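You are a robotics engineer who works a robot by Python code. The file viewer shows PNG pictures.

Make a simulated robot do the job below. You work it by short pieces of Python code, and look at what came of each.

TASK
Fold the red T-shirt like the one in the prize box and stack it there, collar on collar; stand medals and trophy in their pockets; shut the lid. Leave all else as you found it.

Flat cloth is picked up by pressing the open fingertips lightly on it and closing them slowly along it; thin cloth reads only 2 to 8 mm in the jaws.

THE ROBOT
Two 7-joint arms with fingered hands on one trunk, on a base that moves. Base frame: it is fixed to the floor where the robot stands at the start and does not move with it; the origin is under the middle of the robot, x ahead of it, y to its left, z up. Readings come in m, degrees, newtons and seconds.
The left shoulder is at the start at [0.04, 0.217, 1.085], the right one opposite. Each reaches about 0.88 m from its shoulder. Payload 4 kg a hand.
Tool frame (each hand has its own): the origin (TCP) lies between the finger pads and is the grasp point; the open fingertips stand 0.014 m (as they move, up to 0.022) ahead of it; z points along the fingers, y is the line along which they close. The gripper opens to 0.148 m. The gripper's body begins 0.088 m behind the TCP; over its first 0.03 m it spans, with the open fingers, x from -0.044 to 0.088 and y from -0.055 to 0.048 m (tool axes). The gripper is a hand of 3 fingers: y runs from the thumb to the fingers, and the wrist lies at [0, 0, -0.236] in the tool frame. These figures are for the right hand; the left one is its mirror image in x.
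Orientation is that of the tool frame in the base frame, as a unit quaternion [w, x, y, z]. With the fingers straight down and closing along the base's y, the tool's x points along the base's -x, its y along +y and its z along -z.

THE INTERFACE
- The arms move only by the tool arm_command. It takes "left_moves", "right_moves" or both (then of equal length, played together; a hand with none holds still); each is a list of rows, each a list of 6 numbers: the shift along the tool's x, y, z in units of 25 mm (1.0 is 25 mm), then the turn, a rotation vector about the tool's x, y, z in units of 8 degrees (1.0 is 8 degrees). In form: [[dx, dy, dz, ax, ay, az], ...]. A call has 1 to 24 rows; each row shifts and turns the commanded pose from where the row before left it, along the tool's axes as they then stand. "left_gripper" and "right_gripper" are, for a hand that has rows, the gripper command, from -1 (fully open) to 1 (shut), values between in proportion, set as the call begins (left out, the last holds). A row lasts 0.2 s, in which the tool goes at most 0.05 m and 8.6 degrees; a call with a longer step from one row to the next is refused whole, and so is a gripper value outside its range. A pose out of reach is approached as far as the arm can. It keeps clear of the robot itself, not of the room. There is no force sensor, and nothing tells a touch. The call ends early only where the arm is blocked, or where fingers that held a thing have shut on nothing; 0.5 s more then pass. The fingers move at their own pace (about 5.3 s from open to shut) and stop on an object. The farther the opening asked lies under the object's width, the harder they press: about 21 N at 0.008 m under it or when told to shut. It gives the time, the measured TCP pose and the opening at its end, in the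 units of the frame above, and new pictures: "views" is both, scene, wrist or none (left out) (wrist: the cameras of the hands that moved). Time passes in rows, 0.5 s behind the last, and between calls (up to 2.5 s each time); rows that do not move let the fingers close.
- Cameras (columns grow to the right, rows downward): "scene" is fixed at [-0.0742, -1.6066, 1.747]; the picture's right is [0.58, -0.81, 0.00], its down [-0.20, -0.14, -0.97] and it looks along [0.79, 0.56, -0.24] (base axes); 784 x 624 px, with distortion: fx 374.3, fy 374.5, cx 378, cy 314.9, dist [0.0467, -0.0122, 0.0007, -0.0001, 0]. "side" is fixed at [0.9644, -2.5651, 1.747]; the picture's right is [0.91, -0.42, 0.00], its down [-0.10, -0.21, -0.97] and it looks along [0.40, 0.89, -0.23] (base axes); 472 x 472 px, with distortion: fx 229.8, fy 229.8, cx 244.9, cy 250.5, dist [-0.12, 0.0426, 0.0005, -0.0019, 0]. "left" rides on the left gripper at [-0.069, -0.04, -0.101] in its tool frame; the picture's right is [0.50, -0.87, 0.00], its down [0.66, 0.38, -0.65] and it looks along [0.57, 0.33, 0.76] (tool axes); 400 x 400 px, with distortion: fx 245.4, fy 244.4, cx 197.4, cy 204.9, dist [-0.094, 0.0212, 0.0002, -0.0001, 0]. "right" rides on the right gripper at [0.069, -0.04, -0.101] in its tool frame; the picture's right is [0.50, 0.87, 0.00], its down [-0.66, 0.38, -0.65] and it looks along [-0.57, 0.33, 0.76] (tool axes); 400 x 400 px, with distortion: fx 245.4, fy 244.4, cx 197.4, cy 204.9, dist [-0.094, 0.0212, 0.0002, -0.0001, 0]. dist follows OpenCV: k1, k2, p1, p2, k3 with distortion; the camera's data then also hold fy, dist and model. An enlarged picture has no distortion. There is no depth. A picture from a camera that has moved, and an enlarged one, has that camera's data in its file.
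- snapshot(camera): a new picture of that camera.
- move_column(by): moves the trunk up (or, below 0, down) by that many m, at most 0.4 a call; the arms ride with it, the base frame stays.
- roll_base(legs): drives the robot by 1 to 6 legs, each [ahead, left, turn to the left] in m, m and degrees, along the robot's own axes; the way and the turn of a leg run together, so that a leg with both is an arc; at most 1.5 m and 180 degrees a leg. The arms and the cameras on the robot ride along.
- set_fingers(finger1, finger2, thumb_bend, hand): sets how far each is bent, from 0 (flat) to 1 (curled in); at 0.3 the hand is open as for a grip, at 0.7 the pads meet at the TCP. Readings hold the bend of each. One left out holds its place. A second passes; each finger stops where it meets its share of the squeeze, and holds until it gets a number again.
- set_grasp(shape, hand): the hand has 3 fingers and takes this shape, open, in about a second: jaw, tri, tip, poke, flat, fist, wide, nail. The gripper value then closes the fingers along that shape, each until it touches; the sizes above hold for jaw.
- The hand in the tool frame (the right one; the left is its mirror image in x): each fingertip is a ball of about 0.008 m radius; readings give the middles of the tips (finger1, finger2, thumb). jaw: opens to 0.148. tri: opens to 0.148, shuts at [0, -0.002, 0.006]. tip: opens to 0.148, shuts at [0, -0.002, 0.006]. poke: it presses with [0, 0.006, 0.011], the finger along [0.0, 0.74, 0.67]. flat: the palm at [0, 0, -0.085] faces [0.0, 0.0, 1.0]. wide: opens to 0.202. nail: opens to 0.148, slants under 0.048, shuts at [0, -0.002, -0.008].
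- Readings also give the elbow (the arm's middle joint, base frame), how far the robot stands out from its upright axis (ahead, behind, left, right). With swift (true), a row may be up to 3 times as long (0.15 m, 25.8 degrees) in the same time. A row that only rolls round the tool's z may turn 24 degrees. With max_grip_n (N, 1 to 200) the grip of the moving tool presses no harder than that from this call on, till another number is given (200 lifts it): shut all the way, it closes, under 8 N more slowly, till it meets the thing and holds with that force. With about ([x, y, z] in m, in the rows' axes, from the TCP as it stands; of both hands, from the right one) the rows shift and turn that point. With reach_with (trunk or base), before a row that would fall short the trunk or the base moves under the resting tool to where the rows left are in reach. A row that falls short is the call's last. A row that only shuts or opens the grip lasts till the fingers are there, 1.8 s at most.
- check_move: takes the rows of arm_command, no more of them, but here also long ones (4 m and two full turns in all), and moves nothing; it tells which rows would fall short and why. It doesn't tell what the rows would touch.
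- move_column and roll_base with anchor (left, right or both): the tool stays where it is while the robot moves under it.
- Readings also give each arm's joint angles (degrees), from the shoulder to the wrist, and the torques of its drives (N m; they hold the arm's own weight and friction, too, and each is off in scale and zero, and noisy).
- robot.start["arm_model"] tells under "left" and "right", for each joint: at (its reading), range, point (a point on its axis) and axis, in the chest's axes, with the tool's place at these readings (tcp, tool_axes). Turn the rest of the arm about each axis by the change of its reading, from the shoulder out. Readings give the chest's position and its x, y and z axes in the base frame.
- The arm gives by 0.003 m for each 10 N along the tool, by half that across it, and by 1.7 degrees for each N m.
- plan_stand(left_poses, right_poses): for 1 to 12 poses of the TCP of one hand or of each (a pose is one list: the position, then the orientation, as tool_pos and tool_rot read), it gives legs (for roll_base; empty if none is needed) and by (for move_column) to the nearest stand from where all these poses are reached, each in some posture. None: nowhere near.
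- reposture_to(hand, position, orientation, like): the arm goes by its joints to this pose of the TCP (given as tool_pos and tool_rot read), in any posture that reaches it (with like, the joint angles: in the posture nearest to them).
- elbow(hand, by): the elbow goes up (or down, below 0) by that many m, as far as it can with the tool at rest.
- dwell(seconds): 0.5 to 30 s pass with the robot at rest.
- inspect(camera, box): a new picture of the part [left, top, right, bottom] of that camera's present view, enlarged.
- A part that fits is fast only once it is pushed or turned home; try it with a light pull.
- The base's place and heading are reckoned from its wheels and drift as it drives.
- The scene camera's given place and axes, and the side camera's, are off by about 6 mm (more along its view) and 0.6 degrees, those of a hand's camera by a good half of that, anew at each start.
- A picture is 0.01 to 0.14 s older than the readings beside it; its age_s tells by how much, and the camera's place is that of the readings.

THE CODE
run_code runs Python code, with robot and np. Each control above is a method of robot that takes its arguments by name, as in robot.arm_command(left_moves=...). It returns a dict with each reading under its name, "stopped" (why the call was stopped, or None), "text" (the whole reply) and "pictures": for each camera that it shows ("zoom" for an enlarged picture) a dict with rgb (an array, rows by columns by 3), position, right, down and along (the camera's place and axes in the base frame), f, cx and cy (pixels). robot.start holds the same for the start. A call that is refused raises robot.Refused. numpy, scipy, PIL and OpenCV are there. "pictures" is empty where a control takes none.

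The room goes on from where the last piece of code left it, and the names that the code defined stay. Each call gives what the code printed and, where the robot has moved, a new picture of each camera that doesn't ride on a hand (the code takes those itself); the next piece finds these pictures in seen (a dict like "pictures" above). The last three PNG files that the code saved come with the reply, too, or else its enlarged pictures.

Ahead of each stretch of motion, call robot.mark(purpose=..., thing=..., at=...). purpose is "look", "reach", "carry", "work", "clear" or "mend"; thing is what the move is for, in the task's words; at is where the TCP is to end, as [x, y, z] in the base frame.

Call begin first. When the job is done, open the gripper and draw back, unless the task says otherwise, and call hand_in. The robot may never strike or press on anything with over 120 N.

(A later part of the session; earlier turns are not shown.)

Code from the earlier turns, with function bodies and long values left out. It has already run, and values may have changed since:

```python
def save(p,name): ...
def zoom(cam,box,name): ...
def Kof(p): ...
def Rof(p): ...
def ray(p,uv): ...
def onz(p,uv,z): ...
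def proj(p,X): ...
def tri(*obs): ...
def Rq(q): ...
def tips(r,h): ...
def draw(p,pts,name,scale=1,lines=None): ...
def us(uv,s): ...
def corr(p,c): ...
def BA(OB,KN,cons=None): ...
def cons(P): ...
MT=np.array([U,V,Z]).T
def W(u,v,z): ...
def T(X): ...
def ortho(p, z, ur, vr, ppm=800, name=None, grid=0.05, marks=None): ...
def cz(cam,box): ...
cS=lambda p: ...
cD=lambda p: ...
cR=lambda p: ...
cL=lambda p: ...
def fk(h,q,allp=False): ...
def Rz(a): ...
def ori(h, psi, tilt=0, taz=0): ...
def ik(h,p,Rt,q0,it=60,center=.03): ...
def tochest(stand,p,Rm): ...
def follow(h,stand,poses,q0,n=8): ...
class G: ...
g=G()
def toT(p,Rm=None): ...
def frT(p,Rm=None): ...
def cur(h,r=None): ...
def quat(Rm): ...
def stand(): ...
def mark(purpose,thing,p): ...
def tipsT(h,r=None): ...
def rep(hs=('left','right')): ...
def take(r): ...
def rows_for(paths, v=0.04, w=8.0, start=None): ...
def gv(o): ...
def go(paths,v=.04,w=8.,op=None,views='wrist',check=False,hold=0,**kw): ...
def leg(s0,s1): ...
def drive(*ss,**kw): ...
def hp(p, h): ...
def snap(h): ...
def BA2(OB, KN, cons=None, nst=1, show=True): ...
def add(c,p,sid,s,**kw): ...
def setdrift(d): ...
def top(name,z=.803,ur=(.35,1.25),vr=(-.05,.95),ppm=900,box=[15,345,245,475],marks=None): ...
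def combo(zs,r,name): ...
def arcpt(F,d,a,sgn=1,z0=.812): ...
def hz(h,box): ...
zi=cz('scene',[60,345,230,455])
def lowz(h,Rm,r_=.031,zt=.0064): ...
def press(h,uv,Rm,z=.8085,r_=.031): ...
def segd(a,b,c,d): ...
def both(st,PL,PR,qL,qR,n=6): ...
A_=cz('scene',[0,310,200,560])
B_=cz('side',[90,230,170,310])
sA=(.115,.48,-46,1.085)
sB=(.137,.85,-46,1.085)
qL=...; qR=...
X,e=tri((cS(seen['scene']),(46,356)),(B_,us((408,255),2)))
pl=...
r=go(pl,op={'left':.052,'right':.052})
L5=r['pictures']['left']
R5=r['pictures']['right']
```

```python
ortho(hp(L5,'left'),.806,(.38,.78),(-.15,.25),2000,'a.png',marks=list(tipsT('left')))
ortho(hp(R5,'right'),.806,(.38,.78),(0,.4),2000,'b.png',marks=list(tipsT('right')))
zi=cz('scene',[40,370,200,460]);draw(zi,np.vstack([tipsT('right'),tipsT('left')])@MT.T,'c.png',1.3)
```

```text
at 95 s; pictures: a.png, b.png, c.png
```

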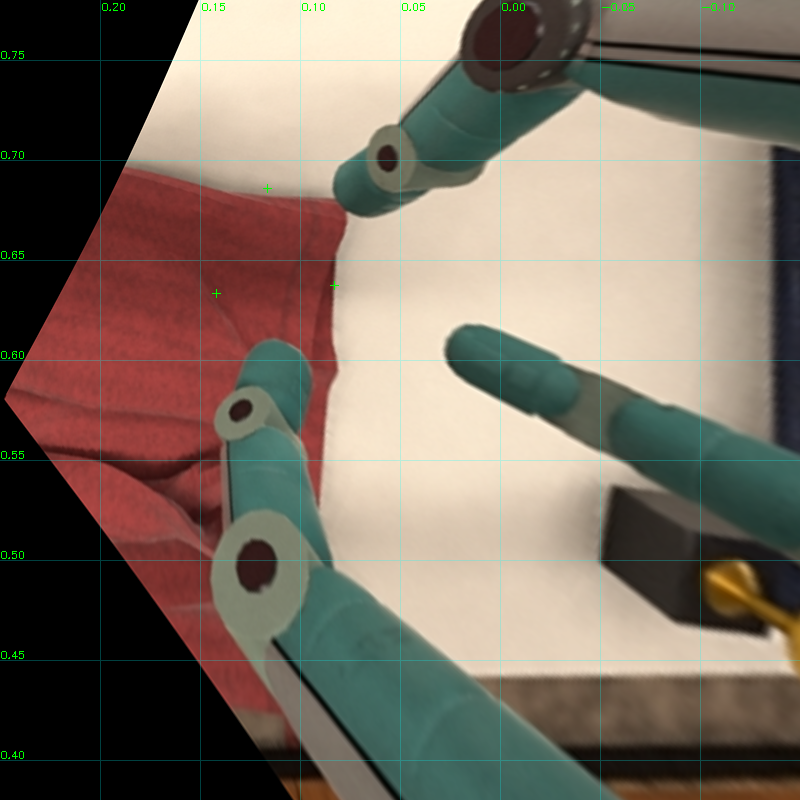

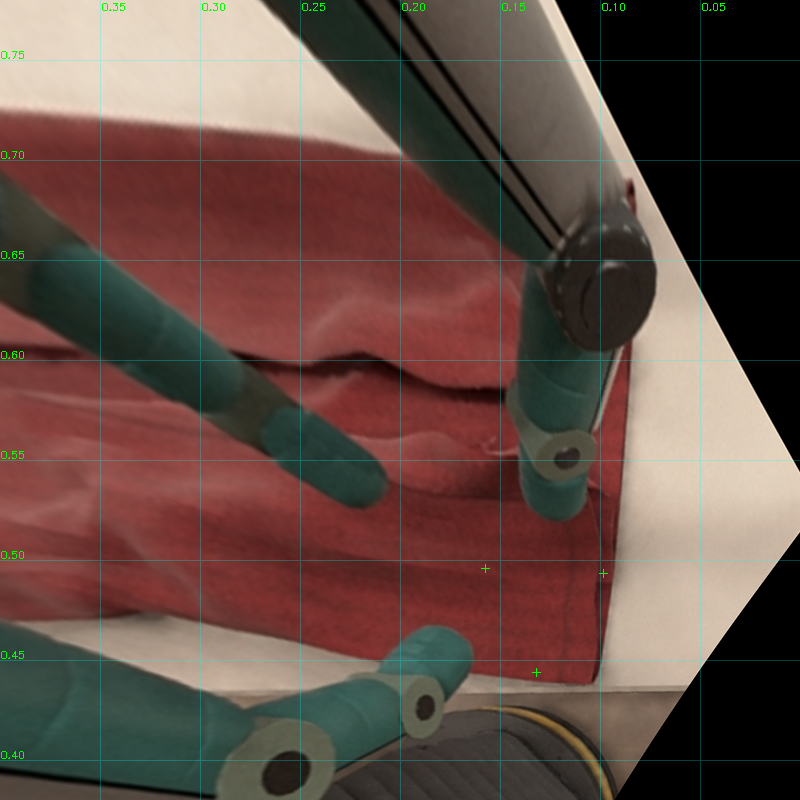

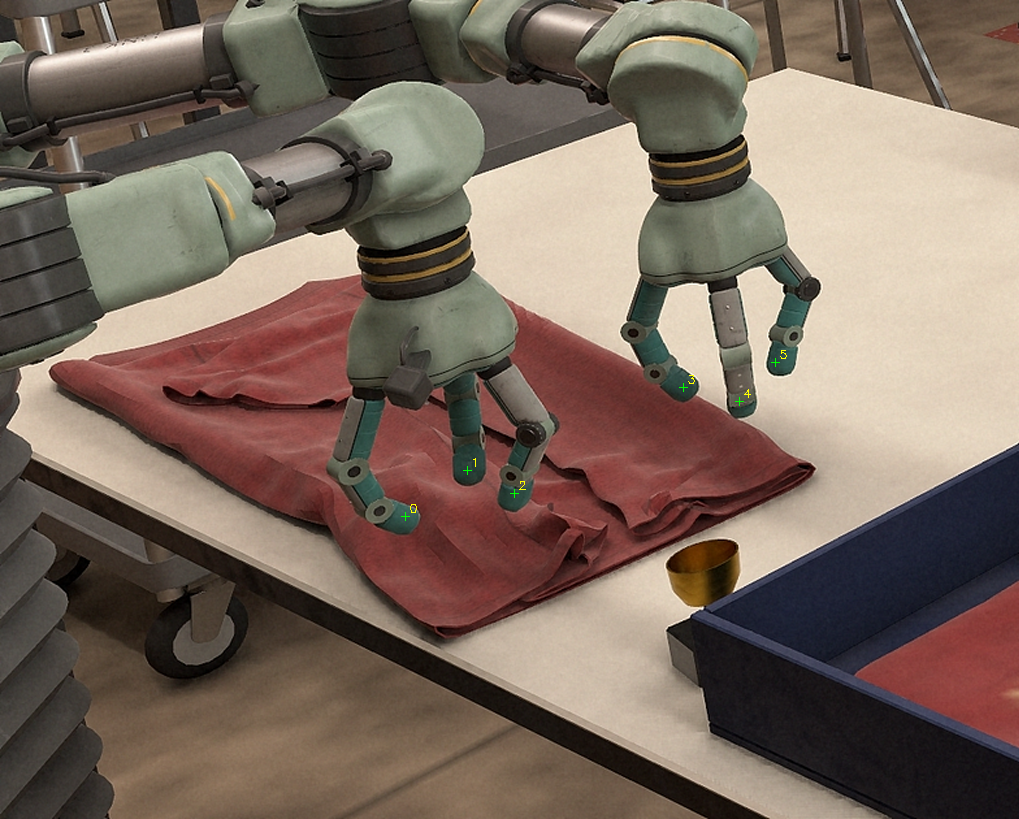

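```python
gL=np.array([.648,.124]);gR=np.array([.479,.138])
mark('reach','red T-shirt, hem corners',[*gL,.817])
r=go({'left':[([*gL,.835],None),([*gL,.8165],None)],'right':[([*gR,.835],None),([*gR,.816],None)]},v=[.02,.005])
rep();print(tipsT('left'),tipsT('right'))
combo(cz('scene',[95,400,180,460]),r,'a.png')
```

```text
left rows 7 err mm [0.1 0.6 2.1] deg [0.  0.2 0.2]
right rows 7 err mm [0.2 0.6 2. ] deg [-0.1 -0.   0.1]
t 97.1 stopped None stand [  0.1223   0.4776 -45.3769   1.0849]
  left [0.6481 0.1246 0.8186] zax [-0.003  0.    -1.   ] open 0.0528 q [90.4, 17.2, -96.9, 61.2, -117.7, 101.2, 61.9] tau [21.77, -1.41, 4.98, 1.58, 0.05, 0.26, -0.06]
  right [0.4792 0.1386 0.818 ] zax [ 0.    -0.002 -1.   ] open 0.0528 q [97.0, 8.6, -105.8, 88.6, -109.4, 90.0, 70.4] tau [16.57, -0.05, 6.41, -0.13, 0.2, -0.04, -0.05]
[[0.6292 0.1524 0.8138]
 [0.6337 0.094  0.8141]
 [0.6815 0.1277 0.813 ]] [[0.4456 0.1414 0.8119]
 [0.4983 0.1668 0.813 ]
 [0.4949 0.1079 0.8118]]
at 97 s; pictures: scene, side, a.png
```

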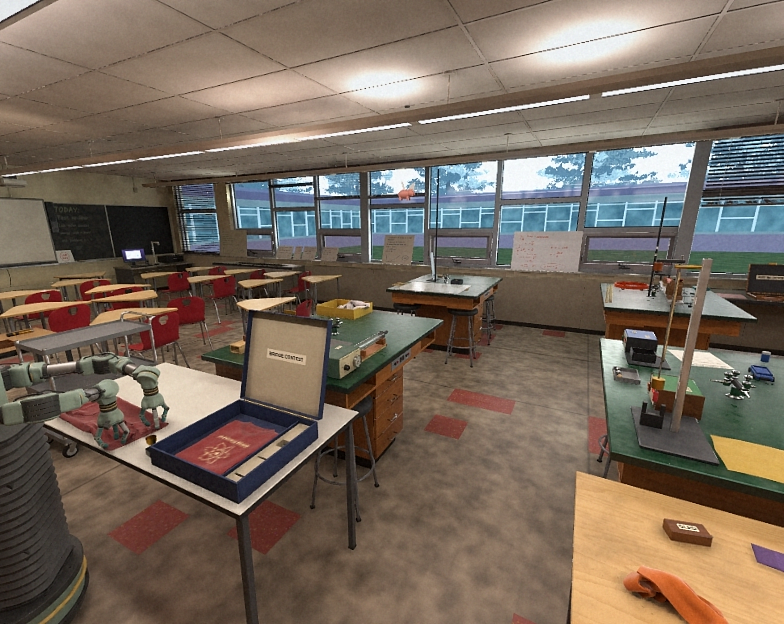

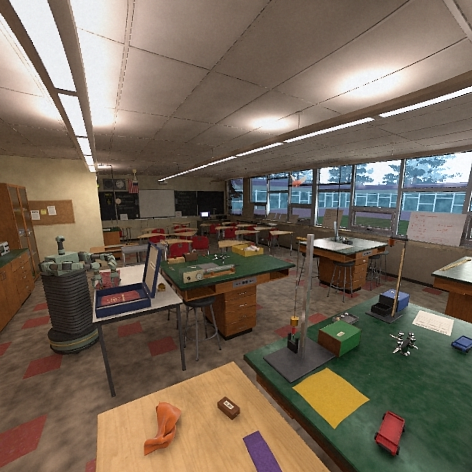

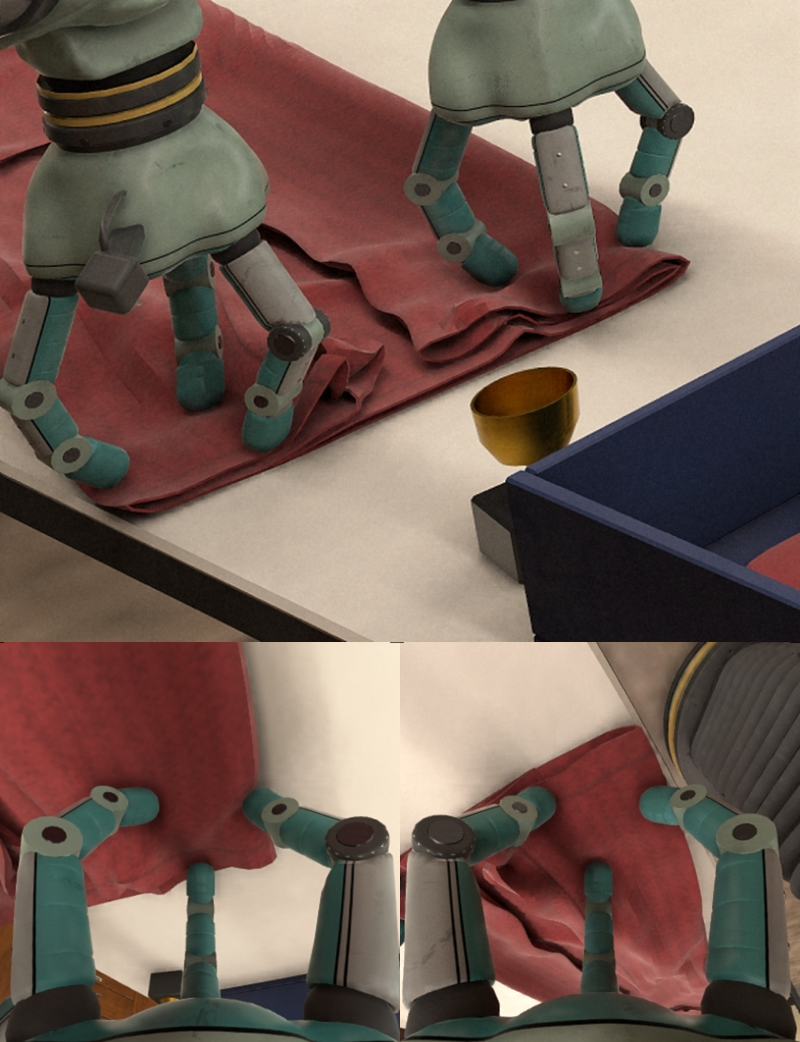

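```python
mark('work','red T-shirt, pinch the hem corners',[*gL,.816])
n=5
r=go({'left':[([gL[0]-.004*k/n,gL[1]+.008*k/n,.8158],None) for k in range(1,n+1)],'right':[([gR[0]+.004*k/n,gR[1]+.008*k/n,.8155],None) for k in range(1,n+1)]},op={'left':0,'right':0},hold=5)
rep();print(tipsT('left'),tipsT('right'))
combo(cz('scene',[95,400,180,460]),r,'a.png')
mark('work','red T-shirt, fold the hem up to the collar',[.693,.60,.865])
r=go({'left':[([.645,.14,.86],None)],'right':[([.484,.154,.86],None)]},v=.012)
rep()
combo(cz('scene',[95,400,180,460]),r,'b.png')
draw(cz('side',[88,262,138,312]),None,'c.png',2)
```

```text
left rows 10 err mm [0.4 1.4 2.8] deg [0.  0.2 0.2]
right rows 10 err mm [0.6 1.1 2.8] deg [-0.1 -0.1  0.1]
t 99.8 stopped None stand [  0.1223   0.4776 -45.3769   1.0848]
  left [0.6444 0.1334 0.8186] zax [-0.003  0.    -1.   ] open 0.0042 q [90.4, 18.9, -96.8, 64.8, -118.1, 101.1, 63.8] tau [21.36, -1.28, 4.65, 1.47, -0.07, 0.15, -0.06]
  right [0.4836 0.1471 0.8183] zax [ 0.002 -0.002 -1.   ] open 0.001 q [96.9, 7.4, -105.5, 88.3, -109.5, 90.0, 71.2] tau [15.96, -0.65, 5.6, -0.22, 0.19, 0.05, -0.06]
[[0.6361 0.1433 0.8129]
 [0.6395 0.1227 0.8143]
 [0.6521 0.1348 0.813 ]] [[0.4748 0.1489 0.8114]
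 [0.4903 0.1563 0.8127]
 [0.4871 0.1393 0.8121]]
left rows 4 err mm [-0.   1.5  0.1] deg [0.1 0.2 0.2]
right rows 4 err mm [0.1 1.4 0.2] deg [-0.1 -0.   0.1]
t 101.2 stopped None stand [  0.1223   0.4776 -45.3769   1.0848]
  left [0.645  0.1415 0.8601] zax [-0.004  0.002 -1.   ] open 0.0038 q [94.9, 20.6, -97.0, 67.8, -116.8, 104.9, 63.1] tau [24.05, -1.06, 6.24, 0.93, 0.09, 0.34, -0.11]
  right [0.4841 0.1554 0.8602] zax [ 0.    -0.002 -1.   ] open 0.0007 q [101.2, 7.1, -103.6, 89.1, -106.8, 93.5, 70.3] tau [19.04, 0.25, 7.94, -0.61, 0.26, 0.15, -0.04]
at 101 s; pictures: scene, side, a.png, b.png, c.png
```

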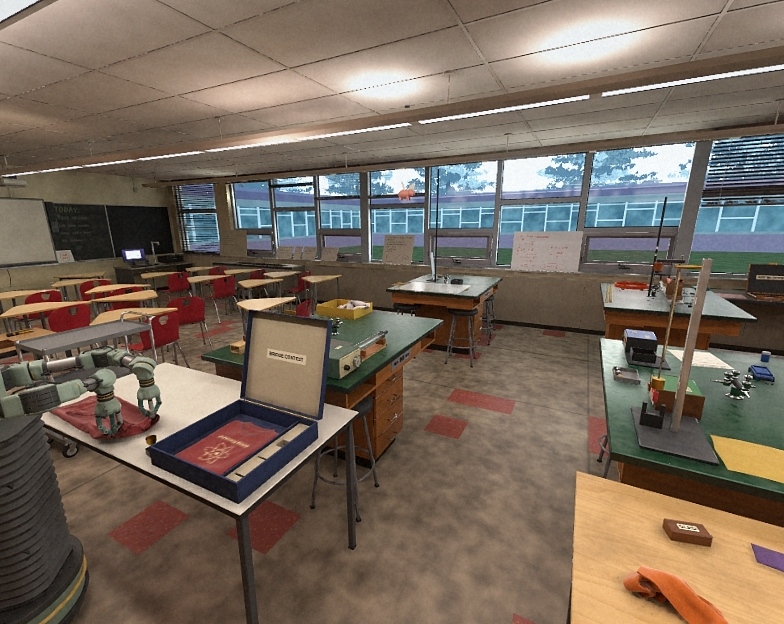

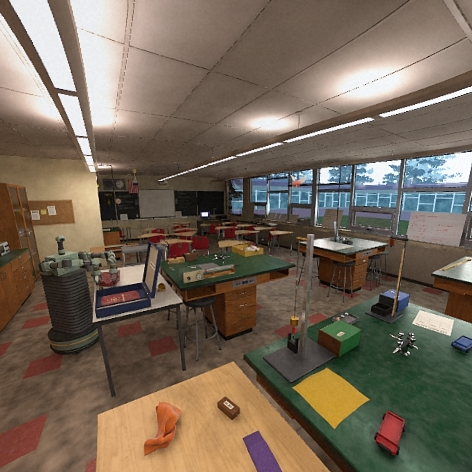

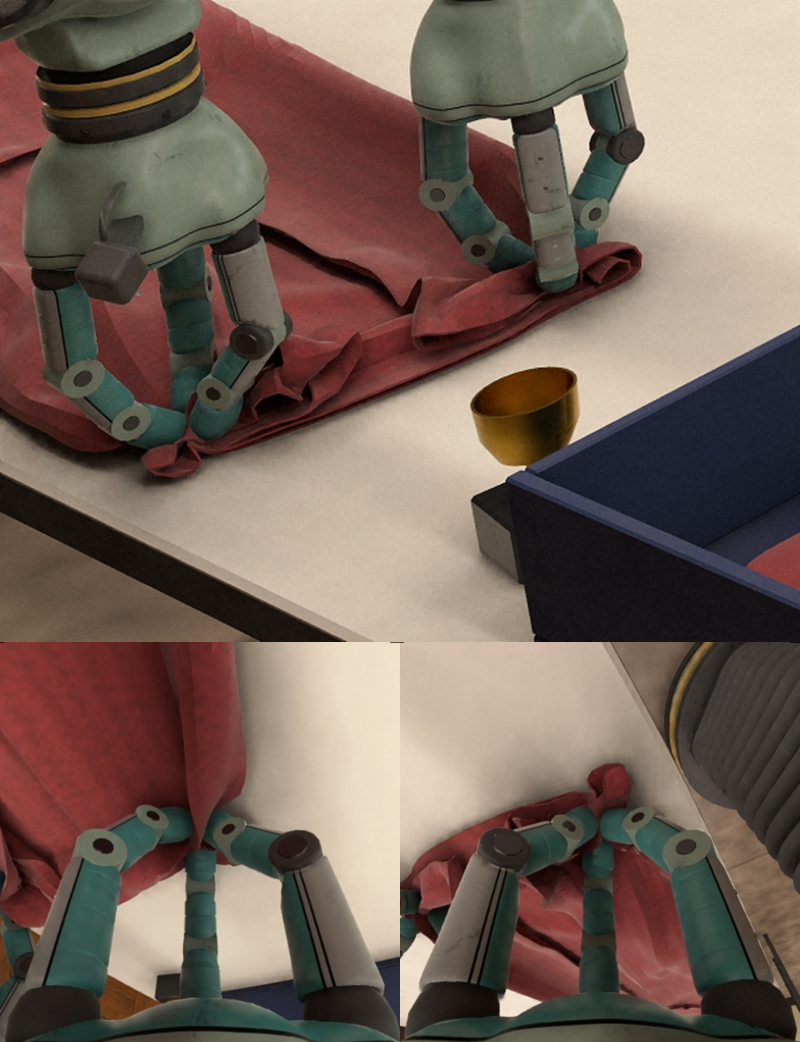

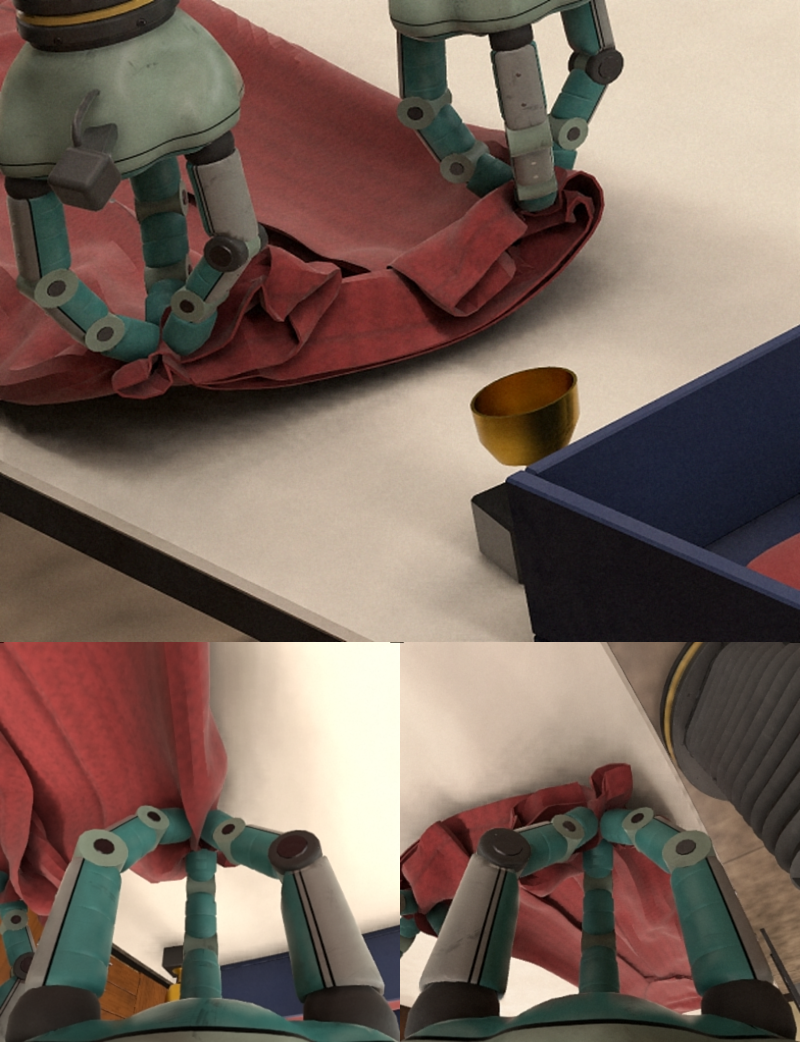

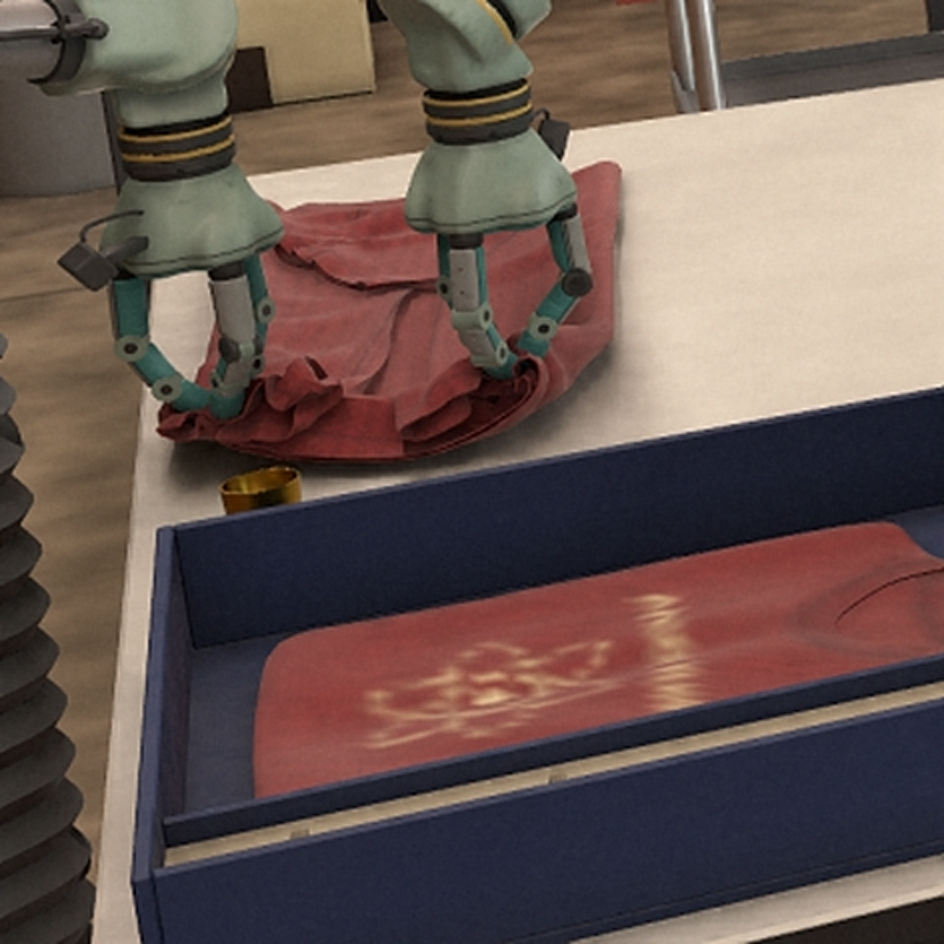

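```python
zz=cz('side',[85,250,155,315]);ortho(zz,.806,(.35,.85),(0,.95),1000,'b.png')
run=np.array([.02,.345,0])
PL=[([.66,.175,.915],ori('left',-116,10,-95)),([.678,.205,.958],ori('left',-116,20,-95))]
PR=[([.485,.189,.915],ori('right',56,10,-95)),([.488,.219,.958],ori('right',56,20,-95))]
eL=[(np.array([.71,.605,.865])-run,ori('left',-116,22,-95))];eR=[(np.array([.518,.62,.865])-run,ori('right',56,22,-95))]
go({'left':PL+eL,'right':PR+eR},check=True)
r=go({'left':PL,'right':PR},v=.02)
rep()
combo(cz('scene',[40,360,190,465]),r,'a.png')
draw(cz('side',[85,252,145,312]),None,'c.png',2)
```

```text
7 rows: every row is in reach
left fingertips at the last pose, as now bent (base frame): [[0.639, 0.352, 0.858], [0.645, 0.336, 0.865], [0.655, 0.347, 0.86]]
right fingertips at the last pose, as now bent (base frame): [[0.447, 0.335, 0.858], [0.461, 0.343, 0.856], [0.46, 0.328, 0.862]]
left rows 7 err mm [0.1 2.2 1. ] deg [0.1 0.2 0. ]
right rows 7 err mm [-0.7  1.6  0.5] deg [0.2 0.1 0.1]
t 104.2 stopped None stand [  0.1223   0.4776 -45.3769   1.0848]
  left [0.6781 0.2072 0.959 ] zax [-0.034 -0.339 -0.94 ] open 0.0038 q [98.0, 43.4, -84.5, 90.1, -112.8, 97.2, 67.3] tau [20.93, -2.17, 6.64, 1.79, -0.12, 0.09, 0.01]
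  right [0.4873 0.2206 0.9585] zax [-0.031 -0.338 -0.941] open 0.001 q [118.5, -8.9, -104.8, 89.1, -107.3, 107.4, 76.2] tau [16.26, 4.59, 6.53, -2.17, 0.04, 0.2, 0.01]
at 104 s; pictures: scene, side, b.png, a.png, c.png
```

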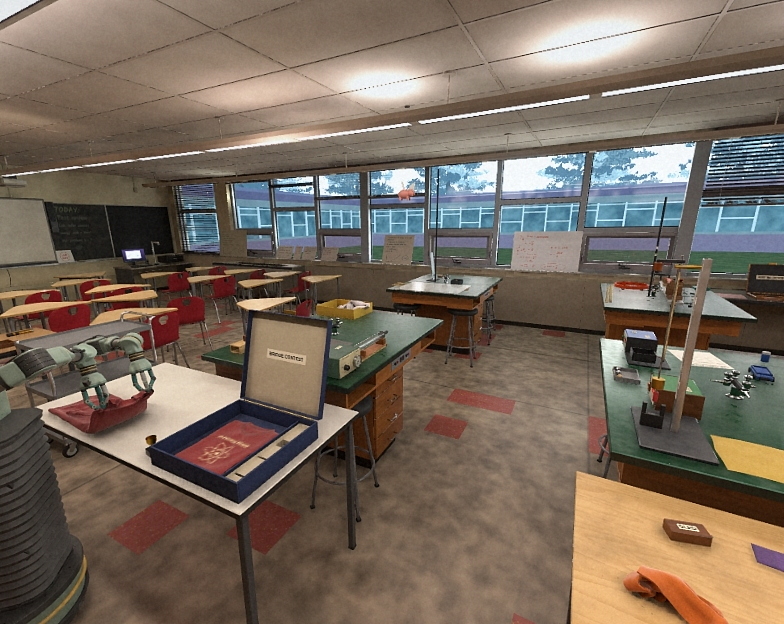

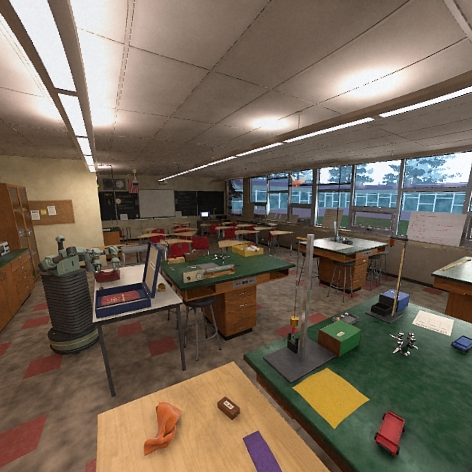

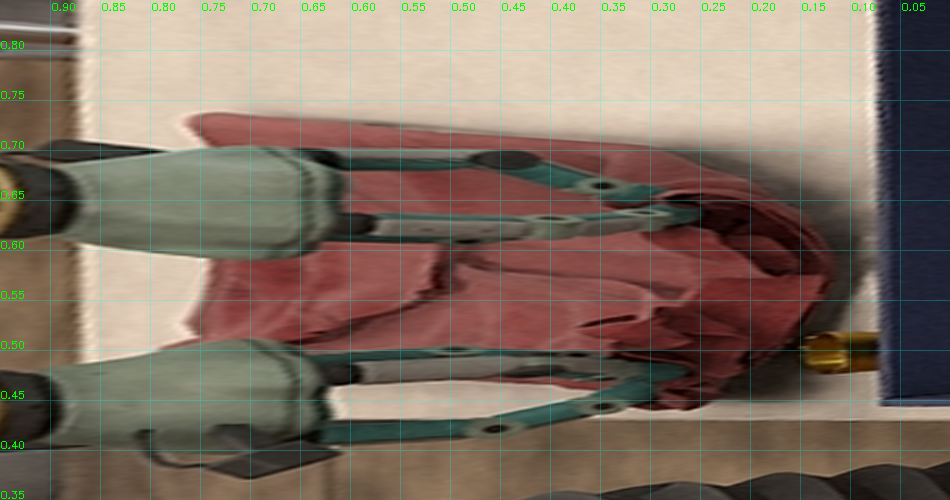

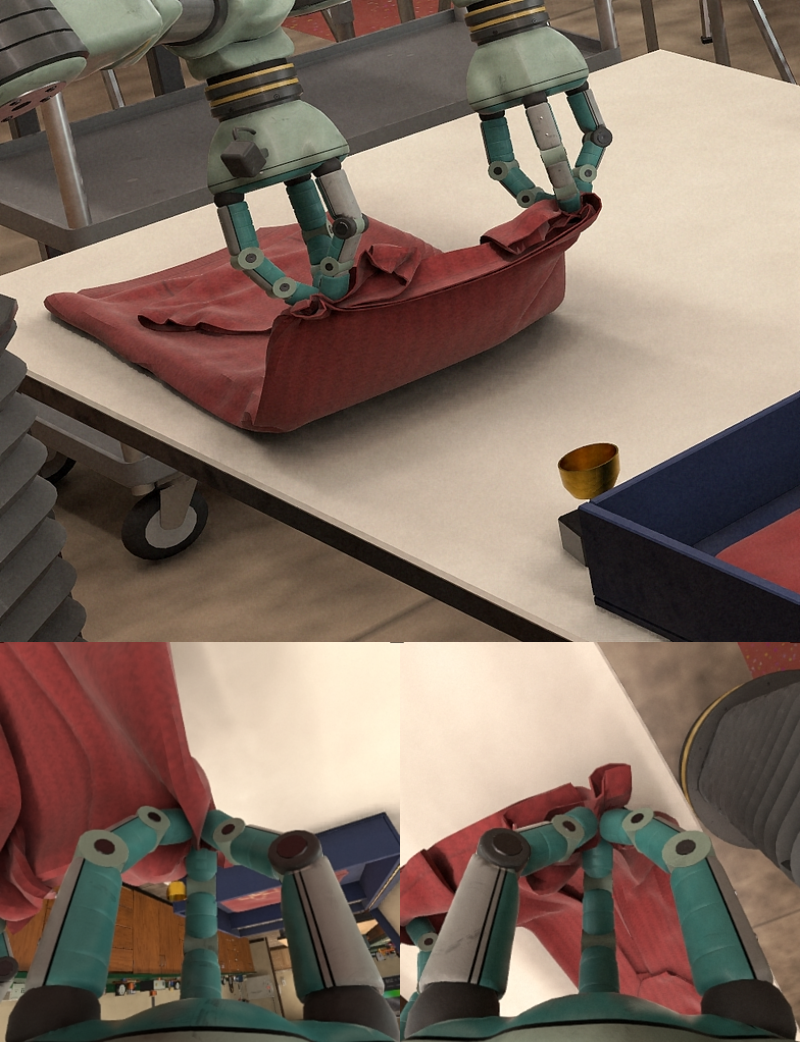

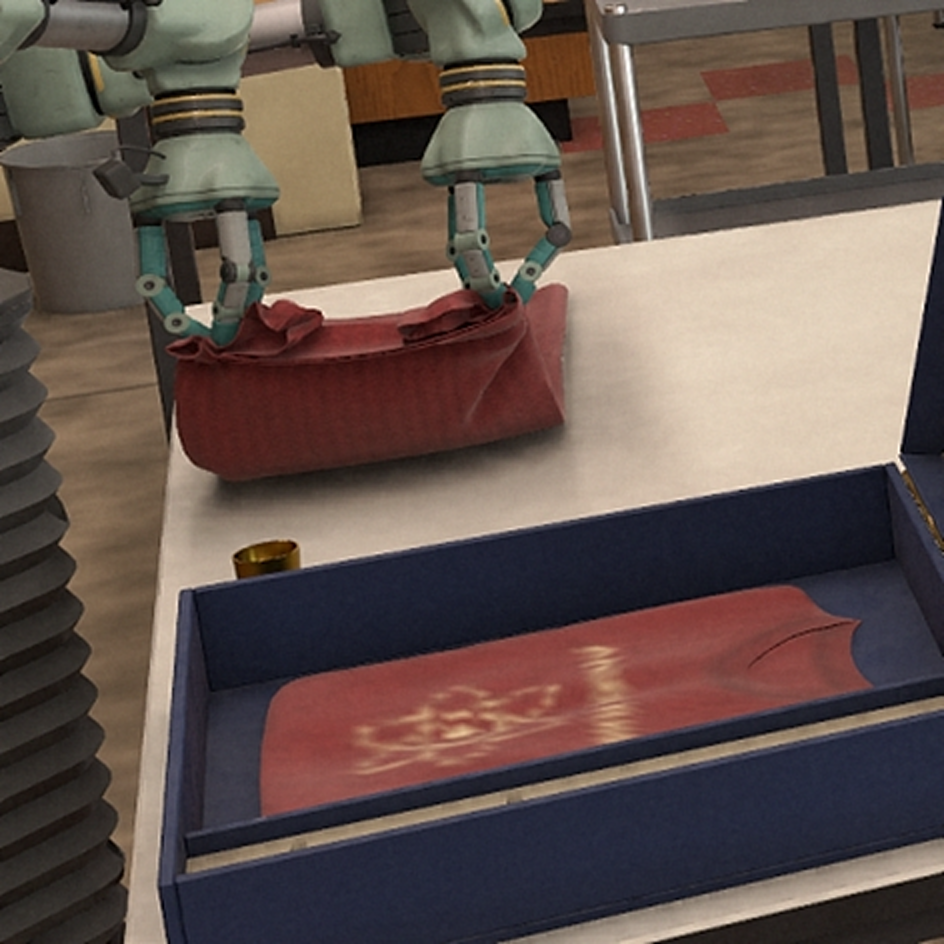

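```python
s=stand()
r=drive((s[0]+.018,s[1]+.328,s[2]))
zs=cz('scene',[25,355,165,455]);combo(zs,r,'a.png')
ortho(zs,.806,(.38,.85),(.2,.9),1300,'b.png')
draw(cz('side',[85,245,145,305]),None,'c.png',2)
```

```text
t 106.8 stopped None stand [  0.1384   0.8049 -45.2769   1.0848]
  left [0.6949 0.5318 0.9592] zax [-0.033 -0.343 -0.939] open 0.0038 q [98.0, 43.6, -84.4, 90.5, -113.0, 96.9, 67.5] tau [20.39, -2.68, 6.68, 1.07, -0.12, 0.01, -0.11]
  right [0.5042 0.5455 0.9593] zax [-0.029 -0.343 -0.939] open 0.001 q [118.7, -9.0, -104.8, 89.3, -107.5, 107.5, 76.5] tau [15.2, 4.85, 6.13, -2.49, -0.01, 0.05, -0.12]
at 107 s; pictures: scene, side, a.png, b.png, c.png
```

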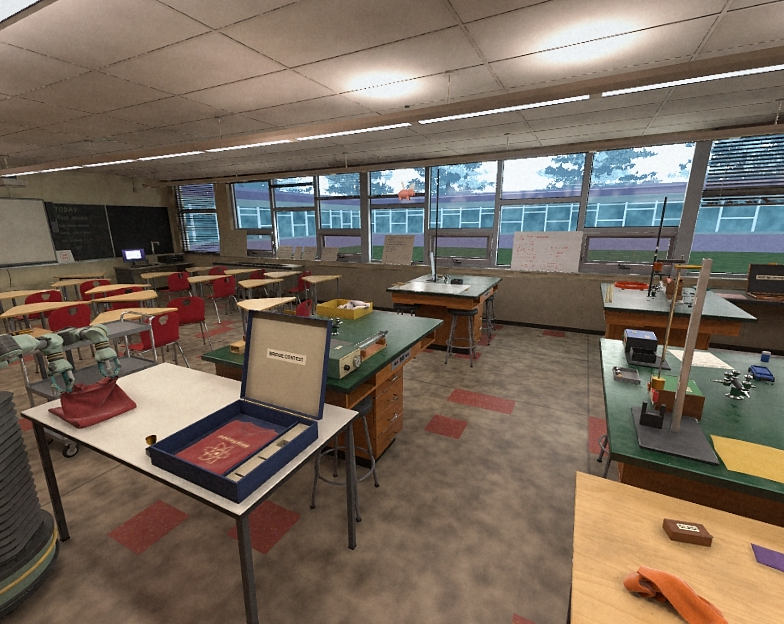

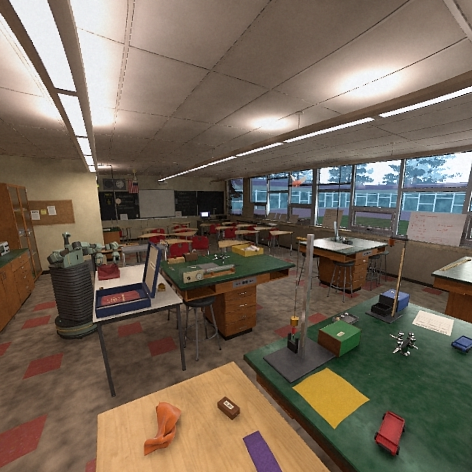

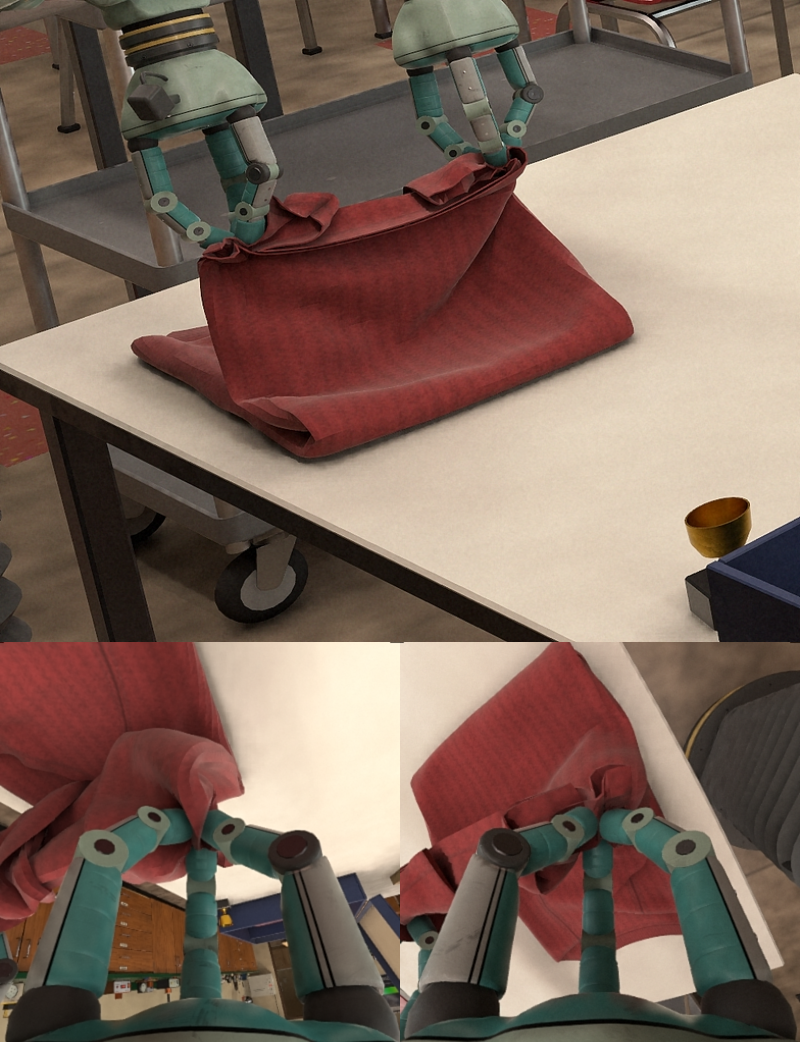

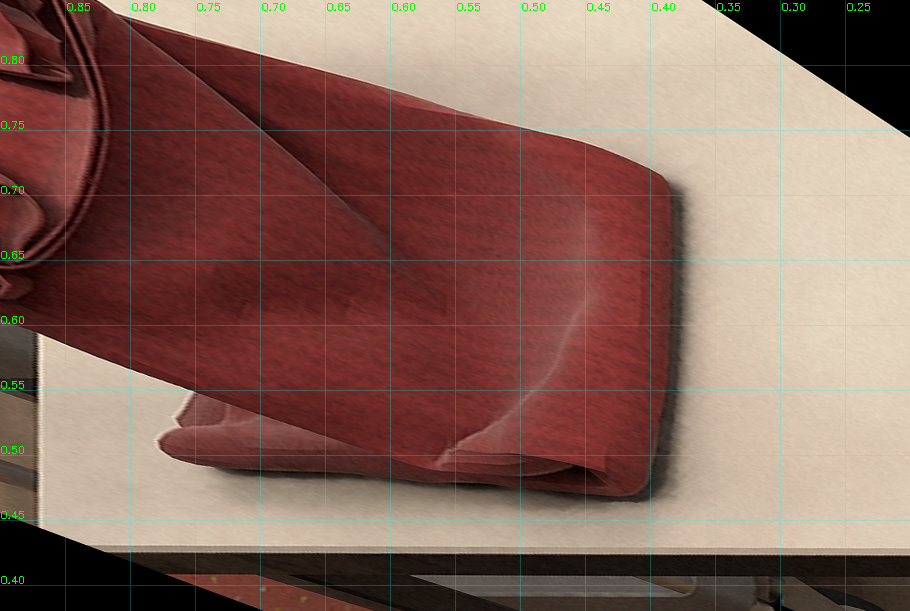

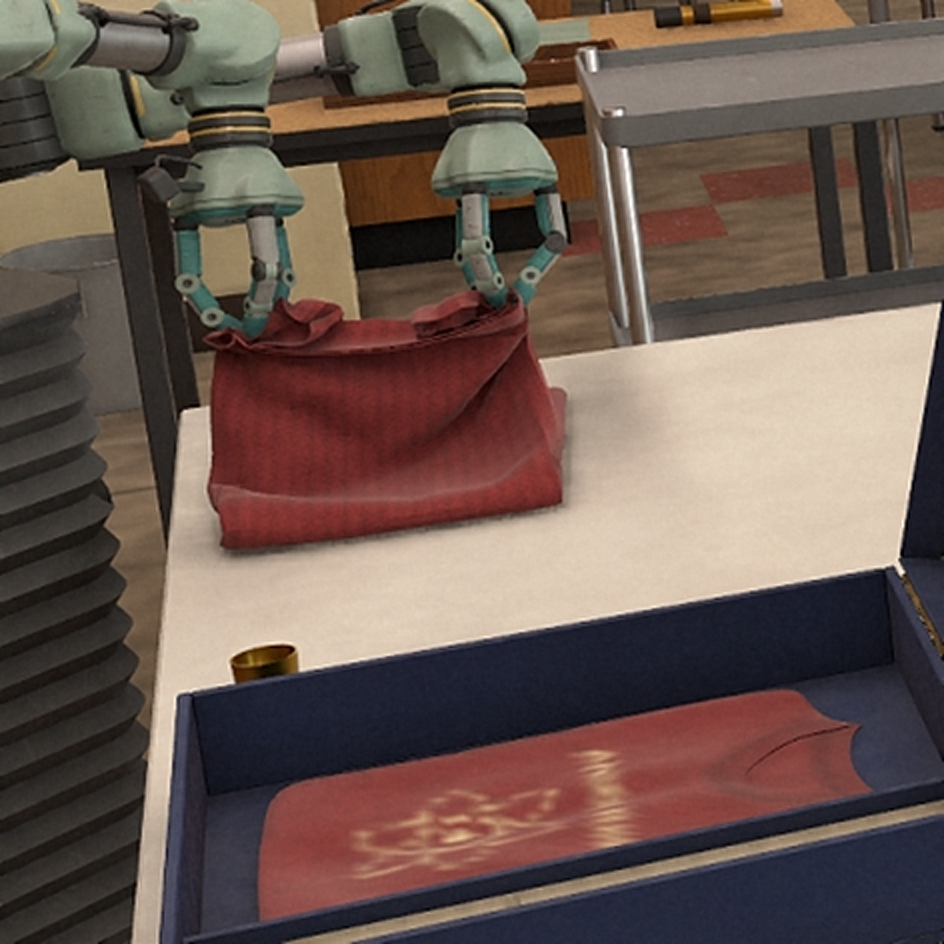

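```python
PL=[([.704,.59,.932],ori('left',-116,22,-95)),([.709,.625,.895],ori('left',-116,22,-95)),([.71,.632,.877],ori('left',-116,22,-95))]
PR=[([.512,.60,.932],ori('right',56,20,-95)),([.517,.632,.895],ori('right',56,19,-95)),([.518,.638,.877],ori('right',56,18,-95))]
go({'left':PL,'right':PR},v=.016,check=True)
mark('work','red T-shirt, fold the hem up to the collar',PL[-1][0])
r=go({'left':PL,'right':PR},v=.016)
rep()
zs=cz('scene',[25,355,165,455]);combo(zs,r,'a.png')
ortho(zs,.806,(.38,.85),(.2,.9),1300,'b.png')
ortho(hp(r['pictures']['right'],'right'),.808,(.4,.8),(.5,.9),1800,'c.png')
```

```text
11 rows: every row is in reach
left fingertips at the last pose, as now bent (base frame): [[0.609, 0.721, 0.868], [0.615, 0.705, 0.876], [0.624, 0.716, 0.871]]
right fingertips at the last pose, as now bent (base frame): [[0.418, 0.696, 0.87], [0.432, 0.703, 0.868], [0.431, 0.688, 0.873]]
left rows 11 err mm [-0.6 -1.3 -0.1] deg [ 0.1 -0.1 -0.1]
right rows 11 err mm [-0.2 -1.4  0.2] deg [-0.1 -0.   0. ]
t 109.6 stopped None stand [  0.1384   0.8048 -45.2769   1.0848]
  left [0.7094 0.6307 0.8769] zax [-0.032 -0.371 -0.928] open 0.0038 q [86.8, 61.1, -83.0, 105.3, -113.6, 86.3, 67.9] tau [16.59, 0.69, 6.95, 2.21, -0.08, -0.01, -0.02]
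  right [0.5178 0.6366 0.8772] zax [-0.026 -0.31  -0.95 ] open 0.001 q [109.7, -21.1, -105.5, 85.8, -110.4, 103.6, 88.8] tau [14.35, 3.23, 6.44, -1.92, 0.02, 0.12, 0.01]
at 110 s; pictures: scene, side, a.png, b.png, c.png
```

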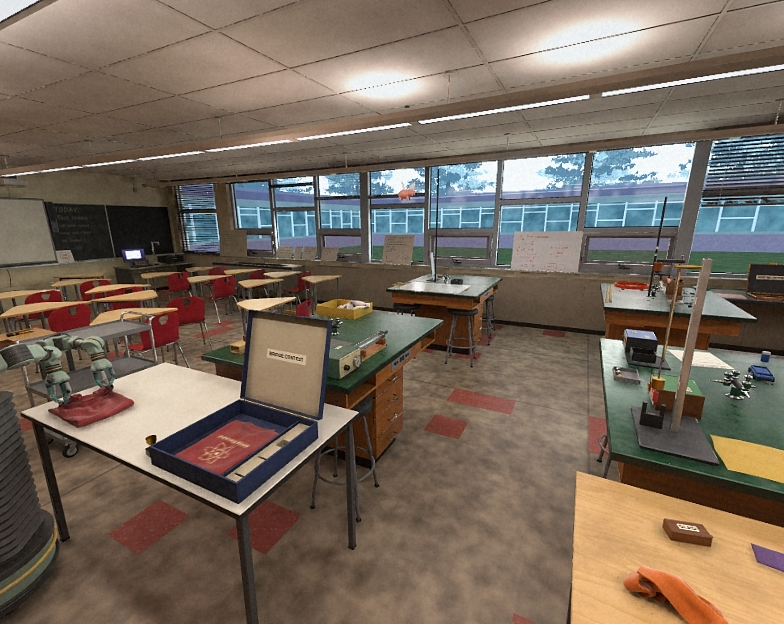

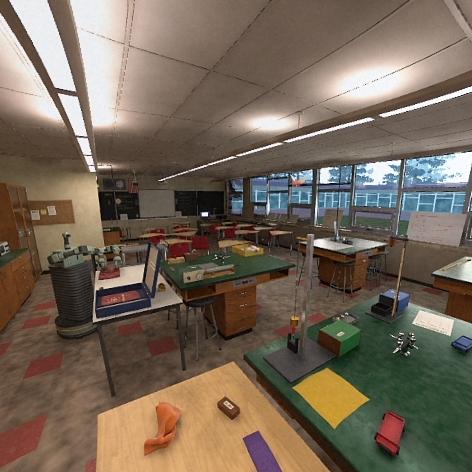

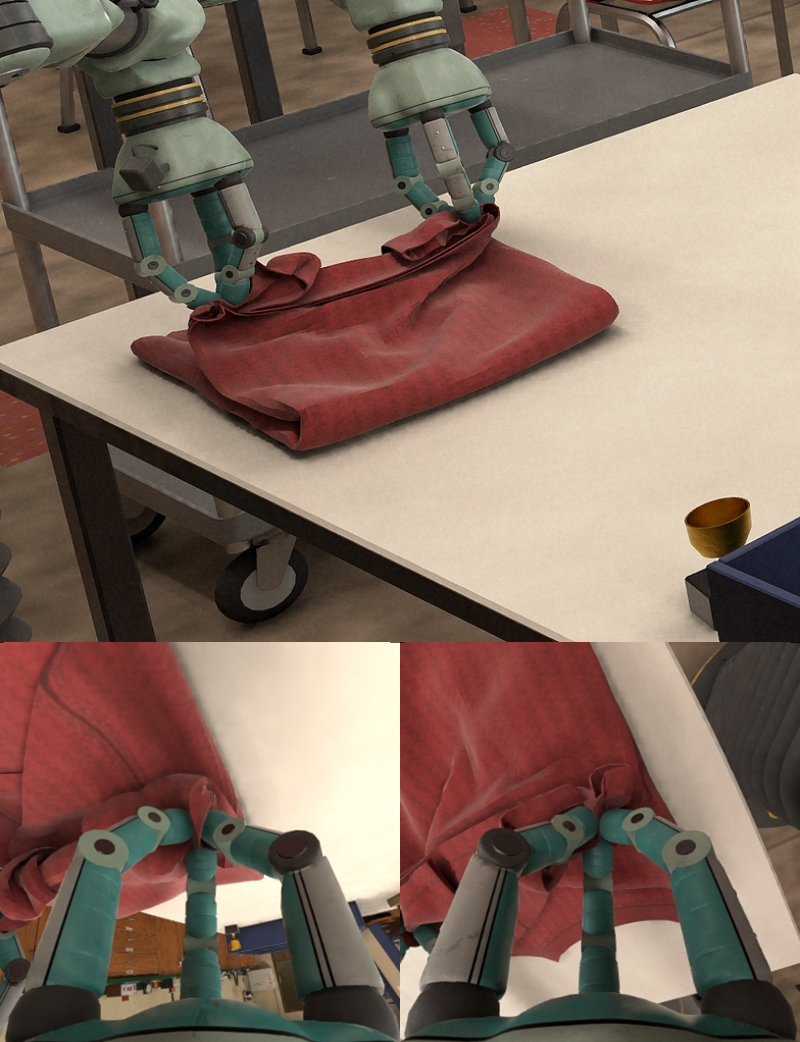

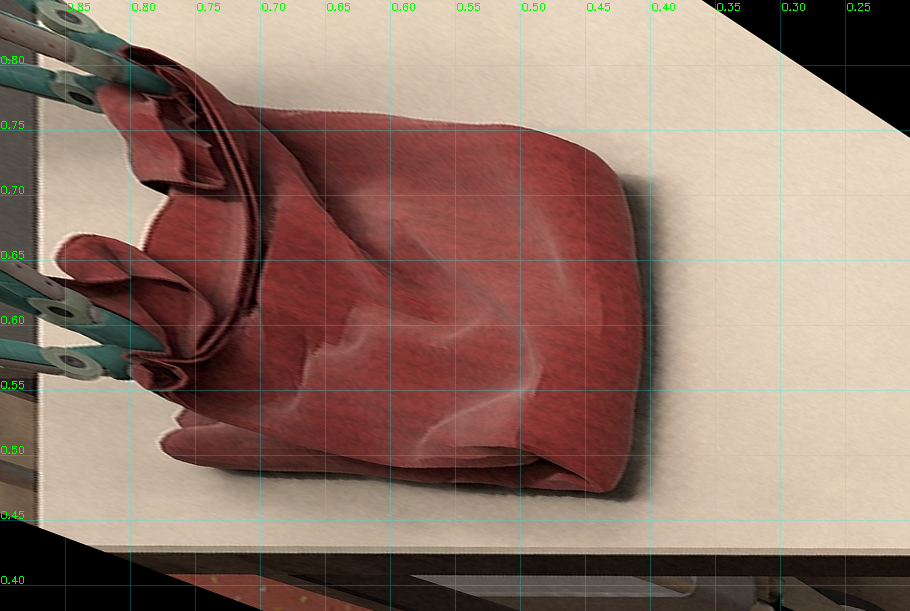

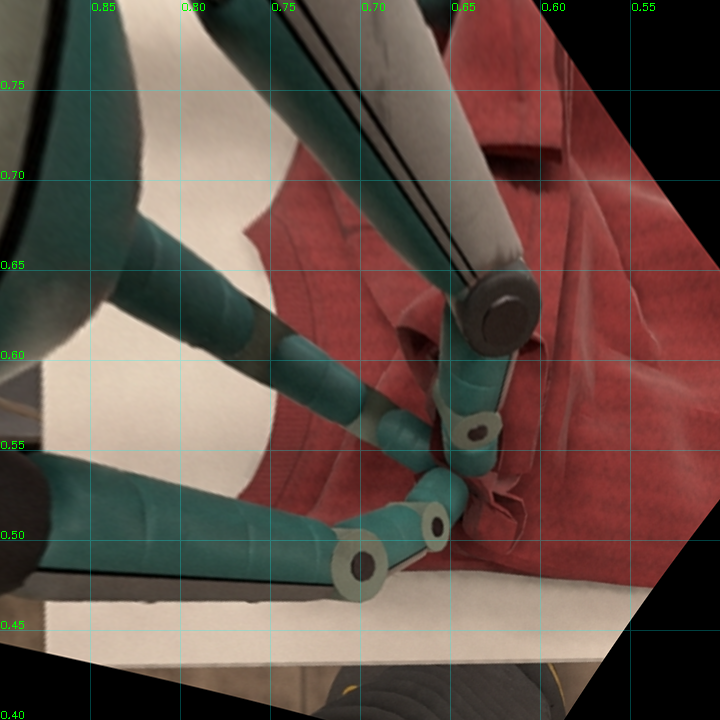

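```python
s=stand()
mark('work','red T-shirt, fold the hem up to the collar',[.712,.686,.877])
r=drive((s[0]+.002,s[1]+.055,s[2]))
zs=cz('scene',[25,355,165,455]);combo(zs,r,'a.png')
ortho(zs,.806,(.38,.85),(.2,.9),1300,'b.png')
ortho(hp(snap('right'),'right'),.808,(.4,.8),(.5,.9),1800,'c.png')
```

```text
t 111.5 stopped None stand [  0.1374   0.8587 -45.2769   1.0848]
  left [0.7113 0.6835 0.8763] zax [-0.034 -0.37  -0.929] open 0.0038 q [86.8, 61.0, -83.0, 105.3, -113.6, 86.3, 67.9] tau [17.41, 0.68, 7.18, 2.07, -0.04, 0.04, -0.08]
  right [0.5201 0.6895 0.8768] zax [-0.027 -0.308 -0.951] open 0.001 q [109.6, -21.1, -105.5, 85.8, -110.4, 103.5, 88.8] tau [14.6, 2.89, 6.98, -1.78, 0.13, 0.28, -0.02]
at 111 s; pictures: scene, side, a.png, b.png, c.png
```

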